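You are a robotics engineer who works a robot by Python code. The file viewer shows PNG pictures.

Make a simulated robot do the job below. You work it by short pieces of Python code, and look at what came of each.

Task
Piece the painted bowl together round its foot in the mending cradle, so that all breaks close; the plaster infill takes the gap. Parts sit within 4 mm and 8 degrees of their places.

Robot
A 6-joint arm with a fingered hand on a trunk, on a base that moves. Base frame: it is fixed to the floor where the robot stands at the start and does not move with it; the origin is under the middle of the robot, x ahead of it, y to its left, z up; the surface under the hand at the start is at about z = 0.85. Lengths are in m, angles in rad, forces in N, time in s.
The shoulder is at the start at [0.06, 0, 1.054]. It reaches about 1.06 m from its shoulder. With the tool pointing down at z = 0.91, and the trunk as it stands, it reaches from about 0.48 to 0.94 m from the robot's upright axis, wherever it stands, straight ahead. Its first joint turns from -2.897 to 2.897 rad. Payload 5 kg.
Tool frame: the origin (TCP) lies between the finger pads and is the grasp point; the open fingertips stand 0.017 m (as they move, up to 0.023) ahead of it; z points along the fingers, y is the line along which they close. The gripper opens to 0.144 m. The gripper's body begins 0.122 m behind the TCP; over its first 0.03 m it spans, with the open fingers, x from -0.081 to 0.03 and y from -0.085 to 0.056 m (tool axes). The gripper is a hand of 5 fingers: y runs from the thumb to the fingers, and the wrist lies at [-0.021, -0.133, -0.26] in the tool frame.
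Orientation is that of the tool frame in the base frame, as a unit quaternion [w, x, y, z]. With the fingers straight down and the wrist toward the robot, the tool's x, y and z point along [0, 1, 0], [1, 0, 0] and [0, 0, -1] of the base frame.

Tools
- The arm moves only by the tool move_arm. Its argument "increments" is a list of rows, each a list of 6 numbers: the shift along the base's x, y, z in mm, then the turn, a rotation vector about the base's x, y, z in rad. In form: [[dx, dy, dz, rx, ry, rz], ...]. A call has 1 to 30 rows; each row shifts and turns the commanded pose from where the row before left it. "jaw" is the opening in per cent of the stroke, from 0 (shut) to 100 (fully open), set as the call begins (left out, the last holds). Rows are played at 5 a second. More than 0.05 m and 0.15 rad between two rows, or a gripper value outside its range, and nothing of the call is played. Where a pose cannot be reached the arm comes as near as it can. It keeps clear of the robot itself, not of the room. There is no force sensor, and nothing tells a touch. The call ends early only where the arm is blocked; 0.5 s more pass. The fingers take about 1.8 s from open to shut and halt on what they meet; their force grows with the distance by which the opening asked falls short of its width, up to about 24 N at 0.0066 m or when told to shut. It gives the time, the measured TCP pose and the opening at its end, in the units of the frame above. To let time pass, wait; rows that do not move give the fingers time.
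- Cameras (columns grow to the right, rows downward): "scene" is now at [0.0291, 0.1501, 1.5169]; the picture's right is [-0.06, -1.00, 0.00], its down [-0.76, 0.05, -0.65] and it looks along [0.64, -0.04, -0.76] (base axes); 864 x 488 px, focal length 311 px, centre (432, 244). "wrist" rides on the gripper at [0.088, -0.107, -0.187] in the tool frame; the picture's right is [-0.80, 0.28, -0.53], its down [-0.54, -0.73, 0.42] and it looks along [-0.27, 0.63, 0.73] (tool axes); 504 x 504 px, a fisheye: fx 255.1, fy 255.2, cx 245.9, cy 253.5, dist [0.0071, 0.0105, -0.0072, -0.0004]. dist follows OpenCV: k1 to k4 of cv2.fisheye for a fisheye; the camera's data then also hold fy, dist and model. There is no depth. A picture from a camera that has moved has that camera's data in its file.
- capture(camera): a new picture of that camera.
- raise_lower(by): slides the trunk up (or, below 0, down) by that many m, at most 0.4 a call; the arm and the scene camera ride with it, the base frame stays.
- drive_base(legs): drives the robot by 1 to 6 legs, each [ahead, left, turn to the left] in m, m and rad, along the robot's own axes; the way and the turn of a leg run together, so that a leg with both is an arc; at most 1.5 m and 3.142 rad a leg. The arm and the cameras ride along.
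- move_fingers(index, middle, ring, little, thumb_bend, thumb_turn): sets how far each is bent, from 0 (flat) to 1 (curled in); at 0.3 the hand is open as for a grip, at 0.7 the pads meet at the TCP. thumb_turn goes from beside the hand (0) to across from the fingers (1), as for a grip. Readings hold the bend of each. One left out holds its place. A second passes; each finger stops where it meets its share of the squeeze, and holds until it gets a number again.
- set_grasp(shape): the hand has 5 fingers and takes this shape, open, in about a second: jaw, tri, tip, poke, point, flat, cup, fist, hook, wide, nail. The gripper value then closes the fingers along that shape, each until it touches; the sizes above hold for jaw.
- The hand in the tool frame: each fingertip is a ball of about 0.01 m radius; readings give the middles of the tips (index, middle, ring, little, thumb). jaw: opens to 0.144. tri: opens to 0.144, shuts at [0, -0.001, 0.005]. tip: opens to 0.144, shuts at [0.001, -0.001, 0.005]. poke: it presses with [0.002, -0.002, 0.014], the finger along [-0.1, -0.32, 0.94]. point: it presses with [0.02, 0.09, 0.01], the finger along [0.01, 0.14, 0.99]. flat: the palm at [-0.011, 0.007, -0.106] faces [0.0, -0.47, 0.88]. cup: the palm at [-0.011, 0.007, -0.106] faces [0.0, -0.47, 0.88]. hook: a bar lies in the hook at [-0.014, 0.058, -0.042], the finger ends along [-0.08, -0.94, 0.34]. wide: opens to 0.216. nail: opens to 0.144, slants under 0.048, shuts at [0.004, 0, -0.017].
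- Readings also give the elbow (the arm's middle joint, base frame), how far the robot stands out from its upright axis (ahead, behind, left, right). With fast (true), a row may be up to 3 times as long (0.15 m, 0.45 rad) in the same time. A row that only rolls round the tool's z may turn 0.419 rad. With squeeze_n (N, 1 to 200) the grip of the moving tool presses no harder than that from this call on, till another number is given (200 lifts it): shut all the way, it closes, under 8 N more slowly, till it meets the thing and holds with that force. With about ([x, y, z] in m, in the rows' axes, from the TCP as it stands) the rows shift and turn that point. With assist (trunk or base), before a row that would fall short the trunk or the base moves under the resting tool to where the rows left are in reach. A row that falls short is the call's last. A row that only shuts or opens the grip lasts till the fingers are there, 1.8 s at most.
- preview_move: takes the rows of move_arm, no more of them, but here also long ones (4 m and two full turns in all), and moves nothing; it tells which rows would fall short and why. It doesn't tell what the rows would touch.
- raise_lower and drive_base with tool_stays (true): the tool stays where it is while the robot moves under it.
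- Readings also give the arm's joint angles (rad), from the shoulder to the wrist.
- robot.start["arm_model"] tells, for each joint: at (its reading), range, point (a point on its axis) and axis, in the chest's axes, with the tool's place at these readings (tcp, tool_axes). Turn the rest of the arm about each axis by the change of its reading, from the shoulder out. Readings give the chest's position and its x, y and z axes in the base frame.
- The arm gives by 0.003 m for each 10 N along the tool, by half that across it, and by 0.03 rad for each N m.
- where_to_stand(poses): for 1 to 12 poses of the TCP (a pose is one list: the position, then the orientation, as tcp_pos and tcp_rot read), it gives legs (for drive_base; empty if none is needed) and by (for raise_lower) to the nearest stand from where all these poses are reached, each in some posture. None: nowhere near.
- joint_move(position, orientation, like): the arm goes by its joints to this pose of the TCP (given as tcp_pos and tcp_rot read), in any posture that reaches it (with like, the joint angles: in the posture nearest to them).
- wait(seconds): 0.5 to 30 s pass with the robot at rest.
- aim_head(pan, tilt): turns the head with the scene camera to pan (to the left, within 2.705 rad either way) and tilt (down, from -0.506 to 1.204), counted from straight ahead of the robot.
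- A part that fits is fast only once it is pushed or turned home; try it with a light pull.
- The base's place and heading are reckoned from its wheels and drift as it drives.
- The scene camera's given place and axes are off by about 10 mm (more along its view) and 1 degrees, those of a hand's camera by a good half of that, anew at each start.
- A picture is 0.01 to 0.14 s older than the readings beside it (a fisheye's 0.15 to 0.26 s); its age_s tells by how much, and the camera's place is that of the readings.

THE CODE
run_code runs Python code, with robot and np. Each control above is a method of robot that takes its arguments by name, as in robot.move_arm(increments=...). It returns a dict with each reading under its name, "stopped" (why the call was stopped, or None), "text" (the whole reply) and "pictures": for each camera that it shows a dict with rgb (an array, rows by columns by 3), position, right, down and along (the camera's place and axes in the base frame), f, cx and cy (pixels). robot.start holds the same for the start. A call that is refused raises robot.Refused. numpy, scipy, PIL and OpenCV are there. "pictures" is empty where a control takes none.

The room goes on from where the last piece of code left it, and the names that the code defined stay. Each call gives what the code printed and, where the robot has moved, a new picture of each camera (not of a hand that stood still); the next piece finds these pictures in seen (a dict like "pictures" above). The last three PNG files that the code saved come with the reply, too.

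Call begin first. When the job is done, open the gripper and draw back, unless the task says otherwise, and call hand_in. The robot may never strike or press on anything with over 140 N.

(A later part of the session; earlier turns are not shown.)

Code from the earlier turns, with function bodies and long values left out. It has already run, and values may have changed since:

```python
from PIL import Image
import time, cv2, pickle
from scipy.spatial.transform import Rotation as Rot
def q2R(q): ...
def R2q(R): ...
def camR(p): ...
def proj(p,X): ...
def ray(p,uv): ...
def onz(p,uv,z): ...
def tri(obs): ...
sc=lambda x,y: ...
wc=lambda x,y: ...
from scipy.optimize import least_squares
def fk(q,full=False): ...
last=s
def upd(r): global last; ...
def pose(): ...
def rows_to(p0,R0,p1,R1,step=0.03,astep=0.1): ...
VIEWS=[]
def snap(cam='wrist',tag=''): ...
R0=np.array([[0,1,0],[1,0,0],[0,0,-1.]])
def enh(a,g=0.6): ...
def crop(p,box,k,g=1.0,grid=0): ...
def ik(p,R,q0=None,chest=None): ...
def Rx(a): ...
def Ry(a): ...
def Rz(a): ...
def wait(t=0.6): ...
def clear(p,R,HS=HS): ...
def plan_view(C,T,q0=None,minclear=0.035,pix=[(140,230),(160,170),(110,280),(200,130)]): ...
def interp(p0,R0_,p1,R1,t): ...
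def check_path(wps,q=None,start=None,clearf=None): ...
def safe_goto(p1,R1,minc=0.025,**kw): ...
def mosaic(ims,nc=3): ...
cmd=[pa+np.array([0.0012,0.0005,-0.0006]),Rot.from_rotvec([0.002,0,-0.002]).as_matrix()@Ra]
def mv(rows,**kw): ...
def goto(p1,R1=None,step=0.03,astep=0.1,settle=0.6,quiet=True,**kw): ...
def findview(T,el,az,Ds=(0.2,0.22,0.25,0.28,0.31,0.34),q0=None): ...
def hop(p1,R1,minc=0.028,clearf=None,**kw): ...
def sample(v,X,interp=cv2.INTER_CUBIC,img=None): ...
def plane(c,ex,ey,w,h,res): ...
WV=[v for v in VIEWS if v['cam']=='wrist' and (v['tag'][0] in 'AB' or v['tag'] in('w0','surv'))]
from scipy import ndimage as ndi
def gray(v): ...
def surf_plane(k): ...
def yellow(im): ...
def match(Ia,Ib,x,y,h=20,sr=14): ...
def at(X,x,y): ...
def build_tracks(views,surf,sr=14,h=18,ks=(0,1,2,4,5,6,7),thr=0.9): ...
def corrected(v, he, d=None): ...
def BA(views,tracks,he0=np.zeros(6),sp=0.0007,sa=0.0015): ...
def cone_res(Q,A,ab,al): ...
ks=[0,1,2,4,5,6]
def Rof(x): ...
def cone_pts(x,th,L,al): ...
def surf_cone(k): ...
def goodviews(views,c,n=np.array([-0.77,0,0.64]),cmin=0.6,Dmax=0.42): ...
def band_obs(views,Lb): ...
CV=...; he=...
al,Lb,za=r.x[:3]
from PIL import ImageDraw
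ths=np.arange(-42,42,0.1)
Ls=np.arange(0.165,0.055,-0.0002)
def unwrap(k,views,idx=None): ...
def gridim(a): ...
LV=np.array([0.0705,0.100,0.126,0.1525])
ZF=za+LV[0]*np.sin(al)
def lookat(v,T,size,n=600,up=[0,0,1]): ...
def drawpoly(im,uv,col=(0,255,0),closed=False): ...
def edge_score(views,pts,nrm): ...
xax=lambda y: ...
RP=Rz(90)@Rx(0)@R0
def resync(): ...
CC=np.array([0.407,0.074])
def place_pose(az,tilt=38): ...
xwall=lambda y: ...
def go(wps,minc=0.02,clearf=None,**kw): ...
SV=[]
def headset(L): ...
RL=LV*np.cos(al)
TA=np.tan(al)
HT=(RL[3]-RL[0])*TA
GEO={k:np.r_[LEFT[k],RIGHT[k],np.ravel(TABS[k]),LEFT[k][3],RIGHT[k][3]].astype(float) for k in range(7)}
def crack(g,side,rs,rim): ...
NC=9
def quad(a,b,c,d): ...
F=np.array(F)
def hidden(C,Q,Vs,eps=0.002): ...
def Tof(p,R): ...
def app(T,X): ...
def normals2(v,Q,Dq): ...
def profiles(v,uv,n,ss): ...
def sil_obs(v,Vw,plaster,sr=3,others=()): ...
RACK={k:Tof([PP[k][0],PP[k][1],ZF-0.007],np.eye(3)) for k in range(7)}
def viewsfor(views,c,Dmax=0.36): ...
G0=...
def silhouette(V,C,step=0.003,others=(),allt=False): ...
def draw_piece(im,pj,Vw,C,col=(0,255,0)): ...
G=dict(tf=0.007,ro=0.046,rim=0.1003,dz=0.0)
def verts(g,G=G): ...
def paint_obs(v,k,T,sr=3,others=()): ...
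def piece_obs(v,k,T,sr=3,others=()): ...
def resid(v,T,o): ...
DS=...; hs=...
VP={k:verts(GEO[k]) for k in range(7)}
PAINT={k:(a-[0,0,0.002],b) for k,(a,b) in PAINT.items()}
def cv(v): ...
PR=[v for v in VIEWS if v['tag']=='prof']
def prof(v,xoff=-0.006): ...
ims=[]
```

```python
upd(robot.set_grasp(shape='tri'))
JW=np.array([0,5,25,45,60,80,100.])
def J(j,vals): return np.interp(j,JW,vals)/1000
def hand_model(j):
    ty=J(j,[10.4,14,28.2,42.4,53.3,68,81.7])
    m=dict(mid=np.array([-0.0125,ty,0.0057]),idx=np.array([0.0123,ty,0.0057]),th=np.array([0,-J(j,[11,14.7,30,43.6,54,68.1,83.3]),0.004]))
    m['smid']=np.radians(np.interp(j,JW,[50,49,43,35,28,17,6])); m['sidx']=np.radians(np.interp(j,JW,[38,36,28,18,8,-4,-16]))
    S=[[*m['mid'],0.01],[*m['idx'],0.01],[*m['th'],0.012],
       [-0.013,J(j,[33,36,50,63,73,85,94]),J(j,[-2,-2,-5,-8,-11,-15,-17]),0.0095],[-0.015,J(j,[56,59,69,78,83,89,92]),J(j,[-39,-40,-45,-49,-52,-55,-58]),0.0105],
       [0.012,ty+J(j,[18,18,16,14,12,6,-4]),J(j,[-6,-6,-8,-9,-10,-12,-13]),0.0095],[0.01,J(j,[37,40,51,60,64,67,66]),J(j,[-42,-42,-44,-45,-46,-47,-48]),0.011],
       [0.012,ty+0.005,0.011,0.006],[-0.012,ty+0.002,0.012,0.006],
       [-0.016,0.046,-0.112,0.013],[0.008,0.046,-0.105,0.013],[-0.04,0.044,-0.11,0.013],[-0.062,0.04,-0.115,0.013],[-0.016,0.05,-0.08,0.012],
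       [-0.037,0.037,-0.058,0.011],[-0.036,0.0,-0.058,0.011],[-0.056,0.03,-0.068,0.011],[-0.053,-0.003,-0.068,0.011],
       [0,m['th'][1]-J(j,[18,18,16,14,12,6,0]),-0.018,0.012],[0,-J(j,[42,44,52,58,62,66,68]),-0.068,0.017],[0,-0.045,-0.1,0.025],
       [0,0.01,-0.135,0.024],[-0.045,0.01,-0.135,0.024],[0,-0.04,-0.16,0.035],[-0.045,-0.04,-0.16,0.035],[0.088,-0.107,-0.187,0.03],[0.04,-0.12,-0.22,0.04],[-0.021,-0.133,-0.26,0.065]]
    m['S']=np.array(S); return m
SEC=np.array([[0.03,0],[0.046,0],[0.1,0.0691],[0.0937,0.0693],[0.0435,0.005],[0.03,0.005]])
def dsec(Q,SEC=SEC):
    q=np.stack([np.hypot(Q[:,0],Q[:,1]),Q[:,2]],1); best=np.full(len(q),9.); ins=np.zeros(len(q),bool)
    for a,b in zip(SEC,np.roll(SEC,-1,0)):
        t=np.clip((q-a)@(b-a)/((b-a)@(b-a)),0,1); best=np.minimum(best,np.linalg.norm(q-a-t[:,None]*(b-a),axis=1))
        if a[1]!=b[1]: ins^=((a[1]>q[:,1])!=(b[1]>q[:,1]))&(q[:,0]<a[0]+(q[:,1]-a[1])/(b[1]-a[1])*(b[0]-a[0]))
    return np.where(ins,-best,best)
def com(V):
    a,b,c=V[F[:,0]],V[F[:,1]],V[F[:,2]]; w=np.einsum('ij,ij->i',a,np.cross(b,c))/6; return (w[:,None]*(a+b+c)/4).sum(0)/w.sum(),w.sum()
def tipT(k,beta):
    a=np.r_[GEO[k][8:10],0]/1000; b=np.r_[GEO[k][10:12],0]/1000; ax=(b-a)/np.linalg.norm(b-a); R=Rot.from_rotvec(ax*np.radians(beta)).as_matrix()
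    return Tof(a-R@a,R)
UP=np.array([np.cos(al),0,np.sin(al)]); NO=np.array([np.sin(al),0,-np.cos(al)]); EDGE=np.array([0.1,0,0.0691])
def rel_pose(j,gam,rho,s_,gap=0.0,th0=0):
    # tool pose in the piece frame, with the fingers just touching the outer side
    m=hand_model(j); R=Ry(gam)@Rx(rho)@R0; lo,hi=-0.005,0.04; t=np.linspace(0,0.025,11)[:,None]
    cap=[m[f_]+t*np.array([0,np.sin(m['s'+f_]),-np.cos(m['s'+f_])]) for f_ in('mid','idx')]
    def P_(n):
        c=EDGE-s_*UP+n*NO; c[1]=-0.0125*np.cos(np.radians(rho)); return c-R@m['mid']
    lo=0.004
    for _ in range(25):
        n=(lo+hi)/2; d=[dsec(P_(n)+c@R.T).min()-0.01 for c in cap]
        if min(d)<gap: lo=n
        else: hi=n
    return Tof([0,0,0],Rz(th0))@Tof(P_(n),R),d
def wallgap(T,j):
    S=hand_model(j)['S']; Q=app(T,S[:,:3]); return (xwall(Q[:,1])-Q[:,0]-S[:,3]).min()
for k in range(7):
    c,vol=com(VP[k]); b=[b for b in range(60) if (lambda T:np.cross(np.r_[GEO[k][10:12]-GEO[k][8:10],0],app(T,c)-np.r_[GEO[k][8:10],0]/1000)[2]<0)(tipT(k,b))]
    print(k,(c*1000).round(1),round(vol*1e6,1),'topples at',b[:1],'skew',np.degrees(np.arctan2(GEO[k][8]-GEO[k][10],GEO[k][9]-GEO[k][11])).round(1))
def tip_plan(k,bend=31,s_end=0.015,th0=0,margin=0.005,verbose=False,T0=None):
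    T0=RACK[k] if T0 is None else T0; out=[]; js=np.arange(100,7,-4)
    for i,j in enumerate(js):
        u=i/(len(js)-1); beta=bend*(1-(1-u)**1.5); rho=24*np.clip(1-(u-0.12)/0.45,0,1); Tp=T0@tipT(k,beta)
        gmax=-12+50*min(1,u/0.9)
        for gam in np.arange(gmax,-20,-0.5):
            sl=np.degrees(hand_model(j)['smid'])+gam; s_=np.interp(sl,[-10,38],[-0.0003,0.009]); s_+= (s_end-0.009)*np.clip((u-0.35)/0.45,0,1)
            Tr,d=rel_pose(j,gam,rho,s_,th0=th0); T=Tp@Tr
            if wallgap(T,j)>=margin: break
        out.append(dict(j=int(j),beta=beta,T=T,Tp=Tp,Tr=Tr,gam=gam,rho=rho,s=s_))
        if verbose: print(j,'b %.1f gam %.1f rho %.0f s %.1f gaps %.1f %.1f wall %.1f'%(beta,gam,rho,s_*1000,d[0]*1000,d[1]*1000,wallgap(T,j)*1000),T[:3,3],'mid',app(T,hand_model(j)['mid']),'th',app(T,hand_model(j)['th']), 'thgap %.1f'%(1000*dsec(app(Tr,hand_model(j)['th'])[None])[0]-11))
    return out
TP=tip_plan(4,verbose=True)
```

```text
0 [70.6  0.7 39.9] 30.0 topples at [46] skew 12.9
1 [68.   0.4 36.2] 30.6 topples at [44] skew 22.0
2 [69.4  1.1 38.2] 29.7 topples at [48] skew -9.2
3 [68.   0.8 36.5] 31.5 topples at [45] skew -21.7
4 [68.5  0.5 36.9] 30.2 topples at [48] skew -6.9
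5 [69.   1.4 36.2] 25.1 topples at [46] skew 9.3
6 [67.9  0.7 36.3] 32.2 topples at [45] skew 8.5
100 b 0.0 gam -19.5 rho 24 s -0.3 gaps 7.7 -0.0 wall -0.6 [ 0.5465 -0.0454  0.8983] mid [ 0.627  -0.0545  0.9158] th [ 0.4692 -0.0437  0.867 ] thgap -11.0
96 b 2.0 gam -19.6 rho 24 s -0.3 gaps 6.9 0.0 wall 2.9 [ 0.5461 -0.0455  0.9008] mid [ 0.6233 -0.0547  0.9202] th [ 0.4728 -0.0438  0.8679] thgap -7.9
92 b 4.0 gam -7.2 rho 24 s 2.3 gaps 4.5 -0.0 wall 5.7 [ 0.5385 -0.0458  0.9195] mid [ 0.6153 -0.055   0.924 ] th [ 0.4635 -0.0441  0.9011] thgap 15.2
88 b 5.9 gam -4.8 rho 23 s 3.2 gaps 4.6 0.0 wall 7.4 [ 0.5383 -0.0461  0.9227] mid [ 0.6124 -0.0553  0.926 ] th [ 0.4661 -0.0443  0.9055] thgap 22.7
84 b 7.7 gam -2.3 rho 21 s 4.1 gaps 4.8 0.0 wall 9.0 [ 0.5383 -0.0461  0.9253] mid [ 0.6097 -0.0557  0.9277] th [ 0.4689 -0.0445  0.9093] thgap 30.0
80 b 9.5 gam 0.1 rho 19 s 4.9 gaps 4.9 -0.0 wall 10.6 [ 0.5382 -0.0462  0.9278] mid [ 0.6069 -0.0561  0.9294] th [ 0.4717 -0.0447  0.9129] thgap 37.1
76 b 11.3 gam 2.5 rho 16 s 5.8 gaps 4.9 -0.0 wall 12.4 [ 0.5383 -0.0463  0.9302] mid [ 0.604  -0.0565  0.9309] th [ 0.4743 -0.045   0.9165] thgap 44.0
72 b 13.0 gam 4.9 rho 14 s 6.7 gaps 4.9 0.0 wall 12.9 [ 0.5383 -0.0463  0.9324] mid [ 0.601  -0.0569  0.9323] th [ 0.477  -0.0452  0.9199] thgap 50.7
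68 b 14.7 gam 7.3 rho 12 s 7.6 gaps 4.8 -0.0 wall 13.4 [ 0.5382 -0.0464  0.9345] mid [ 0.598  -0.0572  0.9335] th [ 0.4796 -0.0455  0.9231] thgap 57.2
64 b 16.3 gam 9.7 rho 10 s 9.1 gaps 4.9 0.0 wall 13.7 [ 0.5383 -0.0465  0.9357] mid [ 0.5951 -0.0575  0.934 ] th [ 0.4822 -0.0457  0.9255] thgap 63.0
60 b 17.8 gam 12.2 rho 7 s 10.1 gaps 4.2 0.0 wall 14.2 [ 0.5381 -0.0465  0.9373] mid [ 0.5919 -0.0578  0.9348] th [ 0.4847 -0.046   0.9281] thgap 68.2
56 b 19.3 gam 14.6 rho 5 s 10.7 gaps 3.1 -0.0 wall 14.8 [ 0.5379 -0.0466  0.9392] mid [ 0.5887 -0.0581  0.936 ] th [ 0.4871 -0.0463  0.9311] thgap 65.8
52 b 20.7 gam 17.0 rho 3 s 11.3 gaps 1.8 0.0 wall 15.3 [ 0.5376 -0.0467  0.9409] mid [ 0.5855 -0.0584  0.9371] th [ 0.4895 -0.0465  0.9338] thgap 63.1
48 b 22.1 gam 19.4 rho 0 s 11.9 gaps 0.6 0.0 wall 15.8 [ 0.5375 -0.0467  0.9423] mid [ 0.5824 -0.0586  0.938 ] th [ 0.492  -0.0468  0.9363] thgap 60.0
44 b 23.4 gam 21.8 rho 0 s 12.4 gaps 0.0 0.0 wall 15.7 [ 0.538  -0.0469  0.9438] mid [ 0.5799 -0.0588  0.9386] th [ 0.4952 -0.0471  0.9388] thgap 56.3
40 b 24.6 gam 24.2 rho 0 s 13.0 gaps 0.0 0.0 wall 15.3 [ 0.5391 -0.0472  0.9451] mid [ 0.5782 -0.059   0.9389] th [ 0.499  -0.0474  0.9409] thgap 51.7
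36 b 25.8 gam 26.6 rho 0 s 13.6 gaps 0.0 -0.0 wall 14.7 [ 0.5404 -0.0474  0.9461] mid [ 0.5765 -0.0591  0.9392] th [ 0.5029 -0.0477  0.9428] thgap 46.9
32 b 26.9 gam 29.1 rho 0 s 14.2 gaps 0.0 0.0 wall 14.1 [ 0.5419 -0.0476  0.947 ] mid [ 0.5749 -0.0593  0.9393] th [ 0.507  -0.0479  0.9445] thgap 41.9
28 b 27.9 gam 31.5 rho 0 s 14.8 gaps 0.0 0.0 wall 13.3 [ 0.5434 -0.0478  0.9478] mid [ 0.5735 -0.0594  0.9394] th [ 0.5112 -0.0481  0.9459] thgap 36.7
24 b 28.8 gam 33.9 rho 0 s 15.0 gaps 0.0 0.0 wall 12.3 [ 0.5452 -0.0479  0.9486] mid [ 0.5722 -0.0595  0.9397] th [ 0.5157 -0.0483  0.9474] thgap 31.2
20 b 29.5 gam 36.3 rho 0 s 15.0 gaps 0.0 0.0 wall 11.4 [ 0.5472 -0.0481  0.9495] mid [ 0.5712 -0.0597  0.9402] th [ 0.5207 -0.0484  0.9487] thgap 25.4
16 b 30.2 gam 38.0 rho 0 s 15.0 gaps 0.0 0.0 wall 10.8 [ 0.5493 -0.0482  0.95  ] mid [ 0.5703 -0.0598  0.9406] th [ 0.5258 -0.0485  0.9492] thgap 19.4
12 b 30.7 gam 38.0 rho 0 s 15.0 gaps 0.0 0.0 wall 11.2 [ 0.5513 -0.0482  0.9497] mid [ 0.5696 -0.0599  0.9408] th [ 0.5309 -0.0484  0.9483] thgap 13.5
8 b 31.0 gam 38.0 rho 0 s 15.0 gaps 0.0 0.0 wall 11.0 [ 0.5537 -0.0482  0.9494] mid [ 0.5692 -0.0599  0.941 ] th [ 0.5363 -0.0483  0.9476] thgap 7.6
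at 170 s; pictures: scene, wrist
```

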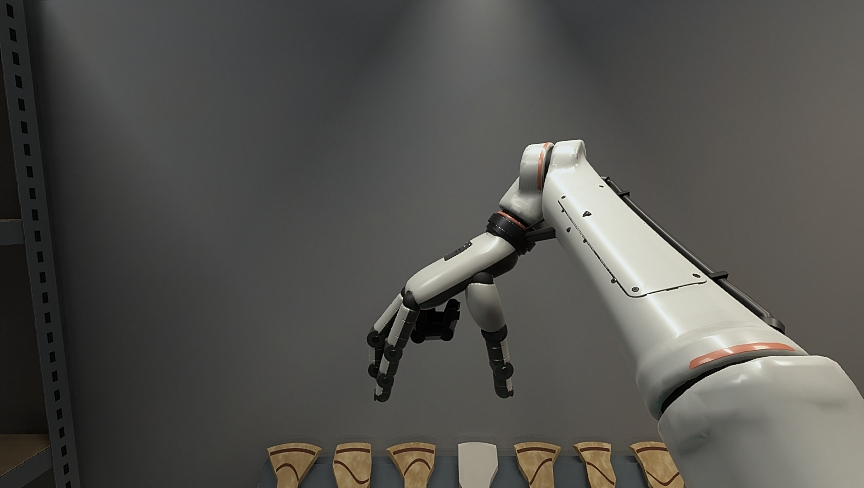

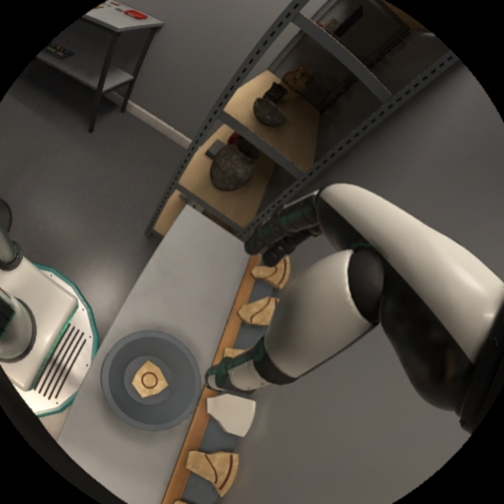

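```python
def rel_pose(j,gam,rho,depth,gap=0.0,th0=0):
    m=hand_model(j); R=Ry(gam)@Rx(rho)@R0; lo,hi=0.09,0.13; t=np.linspace(0,0.025,11)[:,None]
    cap=[m[f_]+t*np.array([0,np.sin(m['s'+f_]),-np.cos(m['s'+f_])]) for f_ in('mid','idx')]
    P_=lambda n: np.array([n,-0.0125,0.0691-depth])-R@m['mid']
    for _ in range(22):
        n=(lo+hi)/2; d=[dsec(P_(n)+c@R.T).min()-0.01 for c in cap]
        if min(d)<gap: lo=n
        else: hi=n
    return Tof([0,0,0],Rz(th0))@Tof(P_(n),R),d
def tip_plan(k,bend=31,extra=0.0055,th0=2,verbose=False,T0=None,g0=-11):
    T0=RACK[k] if T0 is None else T0; out=[]; js=np.arange(100,7,-4)
    for i,j in enumerate(js):
        u=i/(len(js)-1); beta=bend*(1-(1-u)**1.5); rho=np.interp(u,[0,0.25,0.7],[26,24,0]); Tp=T0@tipT(k,beta)
        gam=np.interp(u,[0,0.3,0.9],[g0,9,38])
        sl=hand_model(j)['smid']+np.radians(gam); sl=min(sl,np.radians(38)); dep=0.0081*np.cos(sl)+0.01*np.sin(sl)+extra*np.clip((u-0.4)/0.4,0,1)
        Tr,d=rel_pose(j,gam,rho,dep,th0=th0); T=Tp@Tr
        out.append(dict(j=int(j),beta=beta,T=T,Tp=Tp,Tr=Tr,gam=gam,rho=rho))
        if verbose: print(j,'b %.1f gam %.1f rho %.0f dep %.1f gaps %.1f %.1f wall %.1f'%(beta,gam,rho,dep*1000,d[0]*1000,d[1]*1000,wallgap(T,j)*1000),T[:3,3],'mid',app(T,hand_model(j)['mid']),'th',app(T,hand_model(j)['th']))
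    return out
TP=tip_plan(4,verbose=True)
for k in range(7):
    tp=tip_plan(k); q=np.array([0,-0.3,0,2.2,0,0.7,0]); qs=[]
    for w in tp[::-1]:
        q,e=ik(w['T'][:3,3],w['T'][:3,:3],q); qs.append(np.r_[q,e])
    print(k,qs[-1].round(2),qs[0].round(2),'min q5',np.min(np.array(qs)[:,5]).round(2),'wall',min(wallgap(w['T'],w['j']) for w in tp).round(4))
```

```text
100 b 0.0 gam -11.0 rho 26 dep 7.2 gaps 1.8 -0.0 wall 4.0 [ 0.536  -0.0458  0.9187] mid [ 0.6185 -0.0517  0.9239] th [ 0.4549 -0.0469  0.8993]
96 b 2.0 gam -8.1 rho 26 dep 8.1 gaps 2.2 -0.0 wall 5.1 [ 0.5362 -0.0459  0.9223] mid [ 0.6161 -0.0519  0.9257] th [ 0.4578 -0.0469  0.9047]
92 b 4.0 gam -5.2 rho 25 dep 9.0 gaps 2.6 0.0 wall 6.3 [ 0.5364 -0.046   0.9258] mid [ 0.6136 -0.0522  0.9275] th [ 0.4607 -0.0469  0.91  ]
88 b 5.9 gam -2.3 rho 25 dep 9.8 gaps 2.9 0.0 wall 7.6 [ 0.5365 -0.0462  0.9292] mid [ 0.611  -0.0525  0.9292] th [ 0.4636 -0.047   0.9151]
84 b 7.7 gam 0.6 rho 25 dep 10.5 gaps 3.2 -0.0 wall 8.9 [ 0.5366 -0.0463  0.9325] mid [ 0.6083 -0.0528  0.9308] th [ 0.4664 -0.047   0.9201]
80 b 9.5 gam 3.5 rho 24 dep 11.1 gaps 3.4 -0.0 wall 8.5 [ 0.5367 -0.0465  0.9356] mid [ 0.6056 -0.053   0.9323] th [ 0.4693 -0.0471  0.9249]
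76 b 11.3 gam 6.4 rho 23 dep 11.6 gaps 3.6 0.0 wall 8.3 [ 0.537  -0.0466  0.9385] mid [ 0.6029 -0.0533  0.9337] th [ 0.4722 -0.0472  0.9294]
72 b 13.0 gam 9.2 rho 21 dep 12.1 gaps 3.7 0.0 wall 8.3 [ 0.5373 -0.0464  0.941 ] mid [ 0.6003 -0.0536  0.9351] th [ 0.4752 -0.0471  0.9332]
68 b 14.7 gam 11.3 rho 19 dep 12.4 gaps 3.7 -0.0 wall 8.8 [ 0.5377 -0.0462  0.9427] mid [ 0.5977 -0.0538  0.9365] th [ 0.4784 -0.047   0.9355]
64 b 16.3 gam 13.4 rho 16 dep 12.5 gaps 3.4 0.0 wall 9.3 [ 0.538  -0.0461  0.9443] mid [ 0.595  -0.0541  0.9378] th [ 0.4815 -0.0469  0.9377]
60 b 17.8 gam 15.5 rho 14 dep 13.0 gaps 3.0 -0.0 wall 9.8 [ 0.5383 -0.0459  0.9453] mid [ 0.5922 -0.0544  0.9386] th [ 0.4844 -0.0469  0.9394]
56 b 19.3 gam 17.6 rho 12 dep 13.6 gaps 2.5 0.0 wall 10.4 [ 0.5385 -0.0458  0.9461] mid [ 0.5895 -0.0546  0.9391] th [ 0.4874 -0.0468  0.9407]
52 b 20.7 gam 19.7 rho 10 dep 14.2 gaps 1.8 -0.0 wall 11.3 [ 0.5384 -0.0456  0.9466] mid [ 0.5865 -0.0549  0.9393] th [ 0.4901 -0.0468  0.9418]
48 b 22.1 gam 21.8 rho 7 dep 14.8 gaps 1.0 -0.0 wall 12.1 [ 0.5384 -0.0455  0.9468] mid [ 0.5834 -0.0551  0.9394] th [ 0.4927 -0.0467  0.9426]
44 b 23.4 gam 23.9 rho 5 dep 15.4 gaps 0.5 0.0 wall 12.5 [ 0.5388 -0.0453  0.947 ] mid [ 0.5809 -0.0553  0.9394] th [ 0.4959 -0.0467  0.9434]
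40 b 24.6 gam 26.0 rho 3 dep 16.0 gaps 0.3 -0.0 wall 12.9 [ 0.5396 -0.0452  0.9471] mid [ 0.5787 -0.0555  0.9394] th [ 0.4993 -0.0466  0.9441]
36 b 25.8 gam 28.1 rho 0 dep 16.6 gaps 0.0 0.0 wall 13.0 [ 0.5405 -0.045   0.9471] mid [ 0.5768 -0.0557  0.9394] th [ 0.503  -0.0466  0.9447]
32 b 26.9 gam 30.2 rho 0 dep 17.2 gaps 0.0 0.0 wall 12.7 [ 0.5419 -0.0451  0.9475] mid [ 0.5751 -0.0558  0.9394] th [ 0.507  -0.0465  0.9456]
28 b 27.9 gam 32.3 rho 0 dep 17.8 gaps 0.0 0.0 wall 12.3 [ 0.5434 -0.0451  0.9478] mid [ 0.5737 -0.056   0.9393] th [ 0.5112 -0.0465  0.9464]
24 b 28.8 gam 34.4 rho 0 dep 18.0 gaps 0.0 -0.0 wall 11.6 [ 0.5451 -0.0452  0.9485] mid [ 0.5724 -0.0561  0.9395] th [ 0.5157 -0.0465  0.9474]
20 b 29.5 gam 36.5 rho 0 dep 18.0 gaps 0.0 -0.0 wall 10.9 [ 0.5471 -0.0452  0.9492] mid [ 0.5714 -0.0562  0.94  ] th [ 0.5206 -0.0464  0.9485]
16 b 30.2 gam 38.0 rho 0 dep 18.0 gaps 0.0 -0.0 wall 10.5 [ 0.5491 -0.0452  0.9496] mid [ 0.5705 -0.0563  0.9404] th [ 0.5257 -0.0462  0.9488]
12 b 30.7 gam 38.0 rho 0 dep 18.0 gaps 0.0 -0.0 wall 10.9 [ 0.5511 -0.0451  0.9493] mid [ 0.5698 -0.0564  0.9407] th [ 0.5307 -0.046   0.9479]
8 b 31.0 gam 38.0 rho 0 dep 18.0 gaps 0.0 -0.0 wall 10.8 [ 0.5535 -0.045   0.949 ] mid [ 0.5694 -0.0565  0.9408] th [ 0.5362 -0.0458  0.9472]
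0 [-0.76 -0.08  0.    1.93 -0.69  0.49  1.12  0.  ] [-0.86  0.49  0.    0.94 -1.01  1.76  0.28  0.  ] min q5 0.49 wall 0.0039
1 [-0.51 -0.27  0.    2.12 -0.16  0.41  0.52  0.  ] [-0.74  0.29  0.    1.23 -0.99  1.68  0.23  0.  ] min q5 0.41 wall 0.0039
2 [-0.16 -0.39  0.    2.21  0.45  0.55 -0.31  0.  ] [-0.35 -0.08  0.    1.68 -0.44  1.22  0.01  0.  ] min q5 0.55 wall 0.004
3 [ 0.22 -0.37  0.    2.2   0.68  0.85 -0.87  0.  ] [ 0.03 -0.12  0.    1.73 -0.11  1.25 -0.48  0.  ] min q5 0.85 wall 0.004
4 [ 0.54 -0.24  0.    2.09  0.68  1.14 -1.23  0.  ] [ 0.21 -0.13  0.    1.72 -0.16  1.24 -0.64  0.  ] min q5 1.12 wall 0.004
5 [ 0.78 -0.03  0.    1.89  0.61  1.37 -1.45  0.  ] [ 0.35 -0.08  0.    1.67 -0.23  1.22 -0.75  0.  ] min q5 1.12 wall 0.0041
6 [ 0.94  0.22  0.    1.59  0.51  1.56 -1.58  0.  ] [ 0.59  0.08  0.    1.49 -0.12  1.29 -1.04  0.  ] min q5 1.21 wall 0.0041
at 170 s; pictures: none, as the robot has not moved
```

```python
def tip_plan(k,bend=31,extra=0.0055,th0=0,verbose=False,T0=None,g0=-11):
    T0=RACK[k] if T0 is None else T0; out=[]; js=np.arange(100,7,-4)
    for i,j in enumerate(js):
        u=i/(len(js)-1); beta=bend*(1-(1-u)**1.5); rho=np.interp(u,[0,0.3,0.72],[28,26,0]); Tp=T0@tipT(k,beta)
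        gam=np.interp(u,[0,0.3,0.9],[g0,9,38])
        sl=hand_model(j)['smid']+np.radians(gam); sl=min(sl,np.radians(38)); dep=0.0085*np.cos(sl)+0.01*np.sin(sl)+(extra-0.0003)*np.clip((u-0.4)/0.4,0,1)
        Tr,d=rel_pose(j,gam,rho,dep,th0=th0); T=Tp@Tr
        out.append(dict(j=int(j),beta=beta,T=T,Tp=Tp,Tr=Tr,gam=gam,rho=rho))
        if verbose: print(j,'b %.1f gam %.1f rho %.0f dep %.1f gaps %.1f %.1f wall %.1f'%(beta,gam,rho,dep*1000,d[0]*1000,d[1]*1000,wallgap(T,j)*1000),T[:3,3],'mid',app(T,hand_model(j)['mid']),'th',app(T,hand_model(j)['th']))
    return out
# mean hand-eye
Ts=[np.linalg.inv(Tof(v['tp'],v['tR']))@Tof(cv(v)['position'],camR(cv(v))) for v in WV]
HE=Tof(np.mean([T[:3,3] for T in Ts],0),Rot.from_matrix([T[:3,:3] for T in Ts]).mean().as_matrix()); print(HE,np.std([T[:3,3] for T in Ts],0))
def withT(v,Tc):
    w=dict(v); w.update(position=Tc[:3,3],right=Tc[:3,0],down=Tc[:3,1],along=Tc[:3,2]); return w
# foot
FV=np.array([[36.2,7],[24.6,-15.4],[0,-36.2],[-27.8,-20],[-28.2,3],[-18.4,33],[6.6,30]])/1000*0.98
FOOT=Tof([0.407,0.074,0.8752],np.eye(3)); RING=0.0141
def vis_mask(v,Q,occ):
    uv=proj(v,Q); H,W=v['rgb'].shape[:2]; ok=(uv[:,0]>7)&(uv[:,0]<W-8)&(uv[:,1]>7)&(uv[:,1]<H-8)
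    C=v['position']; t=(0.908-Q[:,2])/(C[2]-Q[:,2]); X=Q+t[:,None]*(C-Q); ok&=np.hypot(*(X[:,:2]-CC).T)<0.076
    return ok&~hidden(C,Q,occ)
def foot_obs(v,T,sr=3,occ=(),edges=True):
    t=np.linspace(0,2*np.pi,30,endpoint=False); Pm=np.stack([np.cos(t),np.sin(t),0*t],1)*RING; Q=app(T,Pm)
    uv,n=normals2(v,Q,np.stack([-np.sin(t),np.cos(t),0*t],1)@T[:3,:3].T); ss=np.arange(-sr-5,sr+5.01,0.25); I=profiles(v,uv,n,ss); g=I[...,1]
    w=np.clip(0.003*v['f']/np.linalg.norm(v['position']-T[:3,3]),1.5,6); c=ndi.gaussian_filter1d(g,w*4*0.45,axis=1,order=2,mode='nearest'); j=20+c[:,20:-20].argmax(1); i=np.arange(len(j)); h=int(min(19,w*2+5))
    d=ss[j]+0.125*(c[i,j-1]-c[i,j+1])/(c[i,j-1]+c[i,j+1]-2*c[i,j]-1e-9)
    ok=vis_mask(v,Q,occ)&(j>20)&(j<len(ss)-21)&(g[i,j]<0.8*np.minimum(g[i,j-h],g[i,j+h]))&(yellow(I[i,j-h])>0.25)&(yellow(I[i,j+h])>0.25)&(I[i,j,0]>1.22*g[i,j])
    o=[Pm[ok],(uv+n*d[:,None])[ok],n[ok],np.full(ok.sum(),0.25)]; eidx=np.zeros((0,2))
    if edges:
        e=np.repeat(np.arange(7),8); tq=np.tile(np.linspace(0.12,0.88,8),7); a=FV[e]; b=FV[(e+1)%7]; Pm=np.c_[a+(b-a)*tq[:,None],0*tq]; Q=app(T,Pm); D=np.c_[a-b,0*tq]@T[:3,:3].T
        uv,n=normals2(v,Q,D); I=profiles(v,uv,n,ss); g=-ndi.gaussian_filter1d((I[...,0]+I[...,1])*0.5-I[...,2]+0.35*I[...,1],2,axis=1,order=1)*4; j=20+g[:,20:-20].argmax(1); i=np.arange(len(j))
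        d=ss[j]+0.125*(g[i,j-1]-g[i,j+1])/(g[i,j-1]+g[i,j+1]-2*g[i,j]-1e-9)
        ok=vis_mask(v,Q,occ)&(j>20)&(j<len(ss)-21)&(g[i,j]>8)&(yellow(I[i,j-8])>0.25)&(yellow(I[i,j+12])<0.2)
        o=[np.r_[o[0],Pm[ok]],np.r_[o[1],(uv+n*d[:,None])[ok]],np.r_[o[2],n[ok]],np.r_[o[3],np.full(ok.sum(),0.4)]]; eidx=np.c_[e,tq][ok]
    foot_obs.e=eidx
    return o
for it in range(3):
    ob=[]
    for i in [2,3,8,13,14,15,16]:
        o=foot_obs(CV[i],FOOT,2); ob.append((i,o,foot_obs.e))
    def f(x):
        out=[]; T=Tof(x[:3],np.eye(3)); fv=x[4:].reshape(7,2)
        for i,o,e in ob:
            nr_=len(o[0])-len(e); ei=e[:,0].astype(int); Pm=np.r_[o[0][:nr_]/RING*x[3],np.c_[fv[ei]+(fv[(ei+1)%7]-fv[ei])*e[:,1:],0*ei]]
            out.append(resid(CV[i],T,[Pm,*o[1:]]))
        return np.concatenate(out)
    r=least_squares(f,np.r_[FOOT[:3,3],RING,FV.ravel()],loss='soft_l1',x_scale=0.001); FOOT[:3,3]=r.x[:3]; RING=r.x[3]; FV=r.x[4:].reshape(7,2)
print(len(r.fun),np.median(np.abs(r.fun)),FOOT[:3,3],RING,(np.hypot(*FV.T)*1000).round(1),np.degrees(np.arctan2(FV[:,1],FV[:,0])).round(1))
STATE={k:RACK[k].copy() for k in range(7)}
def dT(x,c): 
    R=Rot.from_rotvec(x[3:6]).as_matrix(); return Tof(c-R@c+x[:3],R)
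def cam0(v):
    w=cv(v); T=Tof(w['position'],camR(w))
    if v['cam']=='wrist':
        T2=Tof(v['tp'],v['tR'])@HE; T=Tof(*interp(T[:3,3],T[:3,:3],T2[:3,3],T2[:3,:3],0.4))
    return T
def inview(v,c,Dmax):
    uv=proj(v,c)[0]; H,W=v['rgb'].shape[:2]
    return np.linalg.norm(v['position']-c)<Dmax and -20<uv[0]<W+20 and -20<uv[1]<H+20 and (c-v['position'])@v['along']>0
def solve(views,free={},fixed=None,usefoot=True,srs=(4,3,2,2),verbose=True,inhand={}):
    # free: {k:(T0,sigma_m,sigma_rad)} in the room; inhand: the same in the tool frame. Gives tool poses, piece poses.
    fixed=[k for k in STATE if k not in free and k not in inhand] if fixed is None else fixed
    C0=[cam0(v) for v in views]; nv=len(views); fk_=list(free)+list(inhand); pr={**free,**inhand}; x=np.zeros(6*nv+6*len(fk_)); cm=np.array([0.069,0,0.038])
    def unpack(x):
        Cs=[dT(x[6*i:6*i+6],views[i]['tp'] if views[i]['cam']=='wrist' else C0[i][:3,3])@C0[i] for i in range(nv)]
        Ps={k:dT(x[6*nv+6*i:6*nv+6*i+6],app(pr[k][0],cm))@pr[k][0] for i,k in enumerate(fk_)}
        Tl=[C@np.linalg.inv(HE) if v['cam']=='wrist' else Tof(v['tp'],v['tR']) for C,v in zip(Cs,views)]
        return Cs,Ps,Tl
    def Tk(k,Ps,Tl,i): return Tl[i]@Ps[k] if k in inhand else Ps.get(k,STATE[k])
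    sig=np.r_[np.tile([0.0007]*3+[0.002]*3,nv),np.ravel([[pr[k][1]]*3+[pr[k][2]]*3 for k in fk_])]
    for sr in srs:
        Cs,Ps,Tl=unpack(x); obs=[]
        for i,v in enumerate(views):
            w=withT(v,Cs[i]); w['f32']=v.setdefault('f32',v['rgb'].astype(np.float32)); Dm=0.45 if v['cam']=='wrist' else 0.9
            Tw={k:Tk(k,Ps,Tl,i) for k in range(7)}; cen={k:app(Tw[k],cm) for k in Tw}
            for k in fixed+fk_:
                if inview(w,cen[k],Dm):
                    oth=[app(Tw[m],VP[m]) for m in Tw if m!=k and np.linalg.norm(cen[m]-cen[k])<0.16]
                    o=piece_obs(w,k,Tw[k],sr if k in fk_ else min(sr,3),oth)
                    if v['cam']=='wrist' and len(o[0]):
                        ok=~hand_hides(v,Tl[i],w['position'],app(Tw[k],o[0])); o=[a[ok] for a in o]
                    obs.append((i,k,o))
            if usefoot and inview(w,FOOT[:3,3],Dm): obs.append((i,-1,foot_obs(w,FOOT,min(sr,3),[app(Tw[m],VP[m]) for m in Tw if np.linalg.norm(cen[m]-FOOT[:3,3])<0.2])))
        def f(x):
            Cs,Ps,Tl=unpack(x); ws=[withT(v,C) for v,C in zip(views,Cs)]
            r=np.concatenate([resid(ws[i],FOOT if k<0 else Tk(k,Ps,Tl,i),o) for i,k,o in obs]+[np.zeros(0)]); c=max(1,sr-1.5)
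            return np.r_[np.sign(r)*np.sqrt(c*c*np.log1p(r*r/c/c))*0.7,x/sig]
        r=least_squares(f,x,x_scale=0.001,max_nfev=12); x=r.x
    Cs,Ps,Tl=unpack(x); solve.cov=np.linalg.inv(r.jac.T@r.jac); solve.cams=[withT(v,C) for v,C in zip(views,Cs)]; solve.Tw=[{k:Tk(k,Ps,Tl,i) for k in range(7)} for i in range(nv)]
    if verbose:
        print('obs',[(i,k,len(o[0]),round(float(np.median(np.abs(resid(solve.cams[i],FOOT if k<0 else Tk(k,Ps,Tl,i),o)))),1)) for i,k,o in obs if len(o[0])])
        print('cam corr',(x[:6*nv].reshape(-1,6)*1000).round(1).tolist())
        for i,k in enumerate(fk_): a=6*nv+6*i; print('piece',k,'shift mm',(x[a:a+3]*1000).round(1),'turn deg',np.degrees(x[a+3:a+6]).round(1),'sd',(np.sqrt(np.diag(solve.cov))[a:a+6]*([1000]*3+[57]*3)).round(1))
    return Tl,Ps
def hand_hides(v,Tt,C,Q):
    j=np.interp(-v['tips'][4][1],[0.011,0.0833],[0,100]); S=hand_model(j)['S'].copy(); S[0,:3]=v['tips'][1]; S[1,:3]=v['tips'][0]; S[2,:3]=v['tips'][4]
    S=S[[0,1,2,3,5,6,18,19,20]]; P_=app(Tt,S[:,:3])-C; D=Q-C; L=np.linalg.norm(D,axis=1); D/=L[:,None]; t=D@P_.T
    return ((np.sum(P_**2,1)-t*t<(S[:,3]+0.002)**2)&(t<L[:,None]+0.003)).any(1)
def overlay(i=0,T=None,size=0.16,n=700,kk=None,g=0.7):
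    w=solve.cams[i]; im,pj=lookat(w,T,size,n,up=[0.3,0,1]); im=enh(im,g)
    for k in (range(7) if kk is None else kk):
        if np.linalg.norm(app(solve.Tw[i][k],np.array([0.069,0,0.038]))-T)<0.15: draw_piece(im,pj,app(solve.Tw[i][k],VP[k]),w['position'])
    return im
TP=tip_plan(4); T=TP[0]['T']
mv([[0]*6],jaw=100)
print(wallgap(T,100))
def clear100(p,R): 
    S=hand_model(100)['S']; return clear(p,R,S)+0.008
upd(robot.aim_head(pan=-0.1,tilt=0.6))
go([([0.43,-0.02,1.12],Rz(45)@R0),(T[:3,3]+[-0.04,0,0.13],T[:3,:3])],clearf=clear100,quiet=False)
v=snap(); Tl,_=solve([v]); print((Tl[0][:3,3]-cmd[0])*1000,Rot.from_matrix(Tl[0][:3,:3]@cmd[1].T).as_rotvec()*1000)
```

```text
[[-0.7946 -0.5427 -0.2722  0.0888]
 [ 0.2825 -0.7273  0.6254 -0.1098]
 [-0.5374  0.4201  0.7312 -0.189 ]
 [ 0.      0.      0.      1.    ]] [0.001  0.0008 0.0013]
567 0.19534904843738168 [0.4069 0.074  0.8752] 0.01397113611612962 [36.6 28.7 35.5 33.6 27.7 37.5 30.7] [  11.7  -30.9  -89.4 -144.4  173.1  118.7   76.6]
0.0047746359808749726
err mm [-0.6  3.6  0.1] mrad [-3. -0. -2.]
obs [(0, 3, 61, 0.7), (0, 4, 77, 0.5), (0, -1, 86, 0.2)]
cam corr [[0.8, 0.6, 0.3, -1.8, 0.2, -0.4]]
[0.0842 4.9757 0.2841] [-5.4947 -1.058  -1.6596]
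at 177 s; pictures: scene, wrist
```

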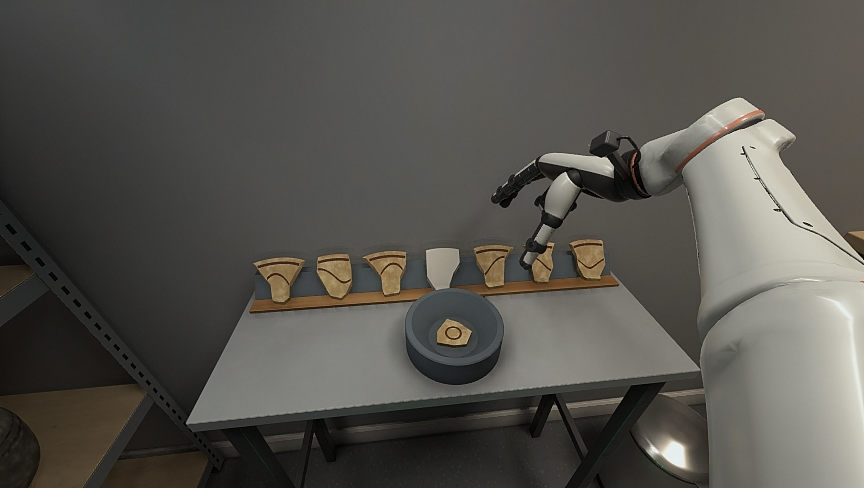

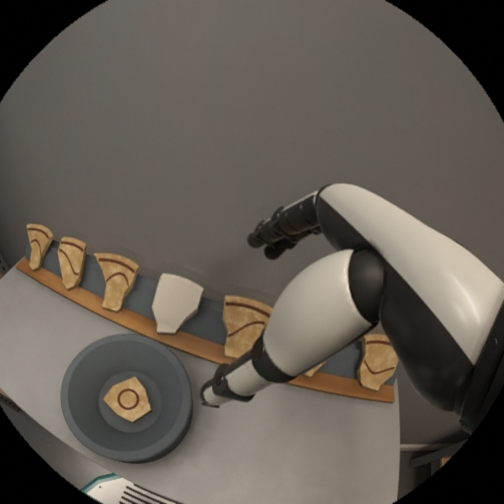

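```python
def sync(Tt,gain=1.0):
    e=(Tt[:3,3]-cmd[0])*1000; ea=Rot.from_matrix(Tt[:3,:3]@cmd[1].T).as_rotvec()*1000
    cmd[0],cmd[1]=interp(cmd[0],cmd[1],Tt[:3,3],Tt[:3,:3],gain); print('sync',e.round(1),ea.round(0))
def gT(T,**kw): return goto(T[:3,3].copy(),T[:3,:3].copy(),**kw)
def sh(T,d): U=T.copy(); U[:3,3]+=d; return U
def tipsw(Tt,v=None): return app(Tt,np.array((v or {}).get('tips') or last['fingertips']))
sync(Tl[0])
gT(sh(T,[0,0,0.05]),step=0.02); v=snap(); Tl,_=solve([v]); sync(Tl[0])
gT(sh(T,[0.001,0,0.022]),step=0.01); v=snap(); Tl,_=solve([v]); sync(Tl[0])
print(tipsw(Tl[0]),app(T,hand_model(100)['mid']),app(T,hand_model(100)['idx']),last['fingertips'])
vs=snap('scene')
mosaic([overlay(0,app(RACK[4],np.array([0.085,0,0.06]))),enh(lookat(cv(vs),app(RACK[4],np.array([0.085,0,0.06])),0.25,700)[0],0.7)],2).save('m1.png')
```

```text
sync [0.1 5.  0.3] [-5. -1. -2.]
obs [(0, 2, 107, 0.5), (0, 3, 61, 0.6), (0, 4, 75, 0.5), (0, 6, 16, 0.5), (0, -1, 86, 0.2)]
cam corr [[0.8, 0.9, -0.0, -1.2, 2.7, 0.1]]
sync [-0.7 -0.6  0.5] [7. 2. 2.]
obs [(0, 2, 108, 0.4), (0, 3, 61, 0.5), (0, 4, 78, 0.4), (0, -1, 86, 0.2)]
cam corr [[0.5, 0.4, 0.3, -2.3, 2.2, 0.1]]
sync [ 1.7  0.5 -0.5] [-6. -7. -6.]
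[[ 0.6176 -0.0352  0.9578]
 [ 0.6207 -0.055   0.9459]
 [ 0.5179 -0.1139  0.9897]
 [ 0.5155 -0.1337  0.991 ]
 [ 0.4587 -0.0446  0.9208]] [ 0.6181 -0.0556  0.9235] [ 0.6159 -0.0337  0.9349] [[0.0114, 0.0809, 0.004], [-0.0118, 0.0817, 0.0057], [-0.0352, -0.0101, -0.0778], [-0.0519, -0.0121, -0.0885], [0.0001, -0.0821, 0.0036]]
at 183 s; pictures: scene, wrist, m1.png
```

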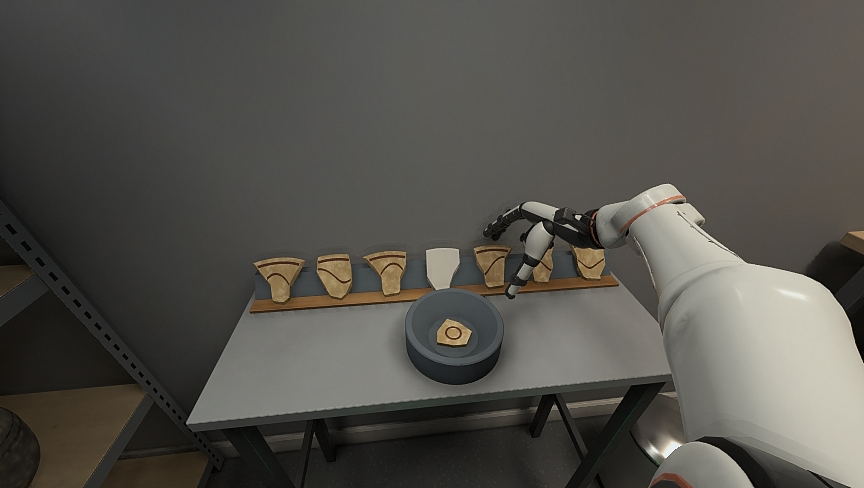

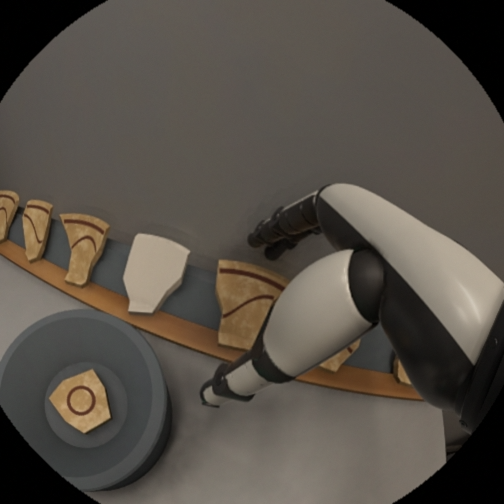

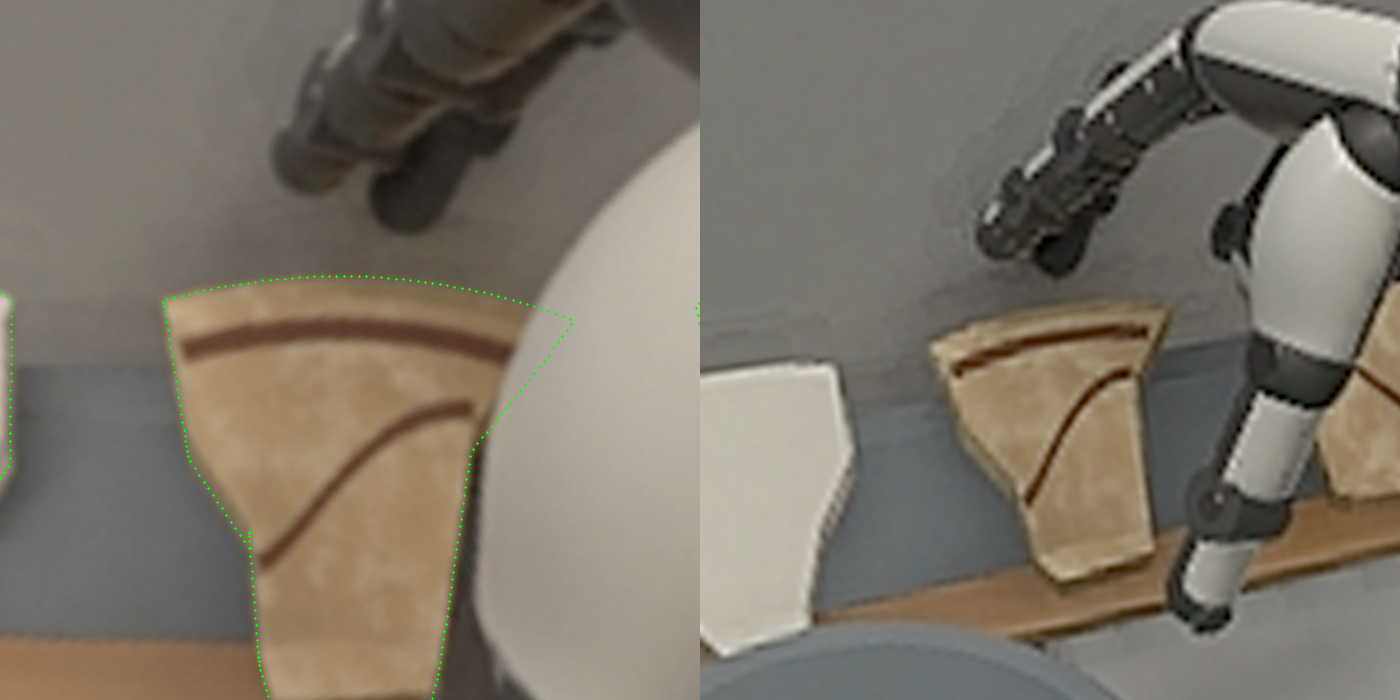

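```python
gT(sh(T,[0.001,0,0.010]),step=0.006,settle=0.4); v=snap(); Tl,_=solve([v],verbose=False); sync(Tl[0],0.7); print(last['fingertips'][:2])
gT(sh(T,[0.0005,0,0]),step=0.004,settle=0.4); v=snap(); Tl,Ps=solve([v],free={4:(RACK[4],0.002,0.03)}); sync(Tl[0],0.7); print(last['fingertips'][:2],tipsw(Tl[0])[:2])
ims=[overlay(0,app(RACK[4],np.array([0.07,0,0.05])),n=600)]
def tipstep(w,off=np.zeros(3)):
    T=sh(w['T'],off); rows=rows_to(cmd[0],cmd[1],T[:3,3],T[:3,:3],0.01,0.1); mv(rows,jaw=w['j'])
for i in [1,2,3]:
    tipstep(TP[i]); print(TP[i]['j'],last['fingertips'][:2],last['fingertips'][4],hand_model(TP[i]['j'])['mid'])
wait(0.5); v=snap(); Tl,Ps=solve([v],free={4:(TP[3]['Tp'],0.004,0.08)},srs=(6,4,3,2)); sync(Tl[0],0.5)
ims.append(overlay(0,app(RACK[4],np.array([0.07,0,0.05])),n=600)); vs=snap('scene'); ims.append(enh(lookat(cv(vs),app(RACK[4],np.array([0.085,0,0.06])),0.25,600)[0],0.7))
mosaic(ims,3).save('m1.png')
```

```text
Traceback (most recent call last):
  File "code36", line 2, in <module>
    gT(sh(T,[0.001,0,0.010]),step=0.006,settle=0.4); v=snap(); Tl,_=solve([v],verbose=False); sync(Tl[0],0.7); print(last['fingertips'][:2])
    ~~^^^^^^^^^^^^^^^^^^^^^^^^^^^^^^^^^^^^^^^^^^^^^
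  File "code35", line 5, in gT
    def gT(T,**kw): return goto(T[:3,3].copy(),T[:3,:3].copy(),**kw)
                           ~~~~^^^^^^^^^^^^^^^^^^^^^^^^^^^^^^^^^^^^^
  File "code13", line 17, in goto
    if settle: wait(settle)
               ~~~~^^^^^^^^
  File "code7", line 14, in wait
    def wait(t=0.6): return upd(robot.wait(seconds=t))
                                ~~~~~~~~~~^^^^^^^^^^^
Refused: 0.4 is not a number from 0.5 to 30
at 186 s; pictures: scene, wrist
```

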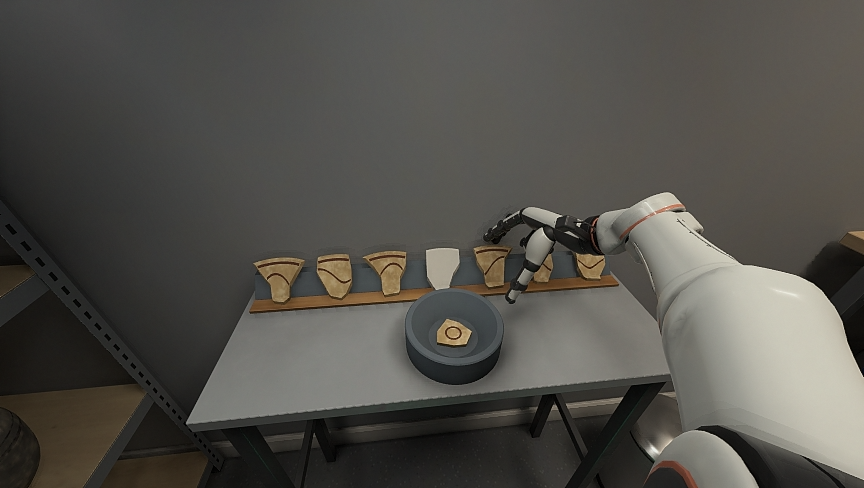

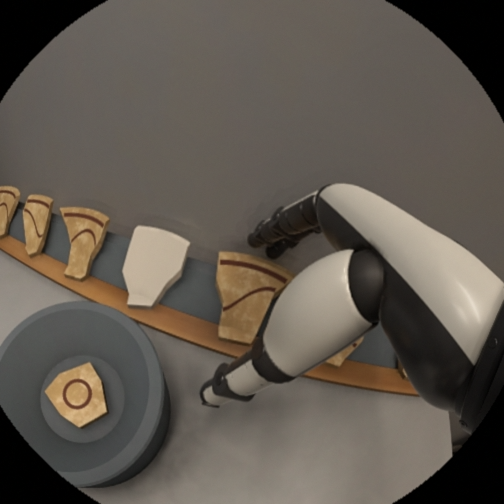

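```python
wait(0.5); v=snap(); Tl,_=solve([v],verbose=False); sync(Tl[0],0.7); print(last['fingertips'][:2])
gT(sh(T,[0.0005,0,0]),step=0.004,settle=0.5); v=snap(); Tl,Ps=solve([v],free={4:(RACK[4],0.002,0.03)}); sync(Tl[0],0.7); print(last['fingertips'][:2],tipsw(Tl[0])[:2])
ims=[overlay(0,app(RACK[4],np.array([0.07,0,0.05])),n=600)]
def tipstep(w,off=np.zeros(3)):
    T=sh(w['T'],off); rows=rows_to(cmd[0],cmd[1],T[:3,3],T[:3,:3],0.01,0.1); mv(rows,jaw=w['j'])
for i in [1,2,3]:
    tipstep(TP[i]); print(TP[i]['j'],last['fingertips'][:2],last['fingertips'][4],hand_model(TP[i]['j'])['mid'])
wait(0.5); v=snap(); Tl,Ps=solve([v],free={4:(TP[3]['Tp'],0.004,0.08)},srs=(6,4,3,2)); sync(Tl[0],0.5)
ims.append(overlay(0,app(RACK[4],np.array([0.07,0,0.05])),n=600)); vs=snap('scene'); ims.append(enh(lookat(cv(vs),app(RACK[4],np.array([0.085,0,0.06])),0.25,600)[0],0.7))
mosaic(ims,3).save('m1.png')
```

```text
sync [ 0.4 -0.6 -0.5] [4. 1. 3.]
[[0.0114, 0.0809, 0.004], [-0.0118, 0.0815, 0.0058]]
obs [(0, 2, 108, 0.5), (0, 3, 61, 0.3), (0, 4, 78, 0.2), (0, -1, 79, 0.2)]
cam corr [[0.9, 1.3, -1.0, 0.2, 1.0, -1.2]]
piece 4 shift mm [-1.5 -0.1 -0. ] turn deg [ 0.2  0.6 -0.2] sd [0.6 0.2 0.6 1.  1.  1.2]
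sync [-1.9  0.2  0.1] [5. 0. 2.]
[[0.0114, 0.0809, 0.004], [-0.0118, 0.0815, 0.0058]] [[ 0.6134 -0.0349  0.936 ]
 [ 0.6164 -0.0545  0.9237]]
96 [[0.0117, 0.0793, 0.0044], [-0.012, 0.079, 0.0067]] [0.0002, -0.0792, 0.004] [-0.0125  0.079   0.0057]
92 [[0.0117, 0.0663, 0.0089], [-0.0125, 0.0717, 0.0065]] [0.0014, -0.0643, 0.0085] [-0.0125  0.0762  0.0057]
88 [[0.0121, 0.0696, 0.0063], [-0.0118, 0.0695, 0.0062]] [-0.0004, -0.0663, 0.0061] [-0.0125  0.0735  0.0057]
obs [(0, 2, 108, 0.5), (0, 3, 61, 0.3), (0, 4, 12, 0.5), (0, -1, 86, 0.2)]
cam corr [[0.9, 0.8, -0.3, -0.1, 1.0, -1.3]]
piece 4 shift mm [5.  1.4 3.9] turn deg [ 3.2  1.4 -1.9] sd [2.7 0.7 3.  2.7 4.4 3.8]
sync [-0.9  0.3 -1.2] [-5.  1. -3.]
at 193 s; pictures: scene, wrist, m1.png
```

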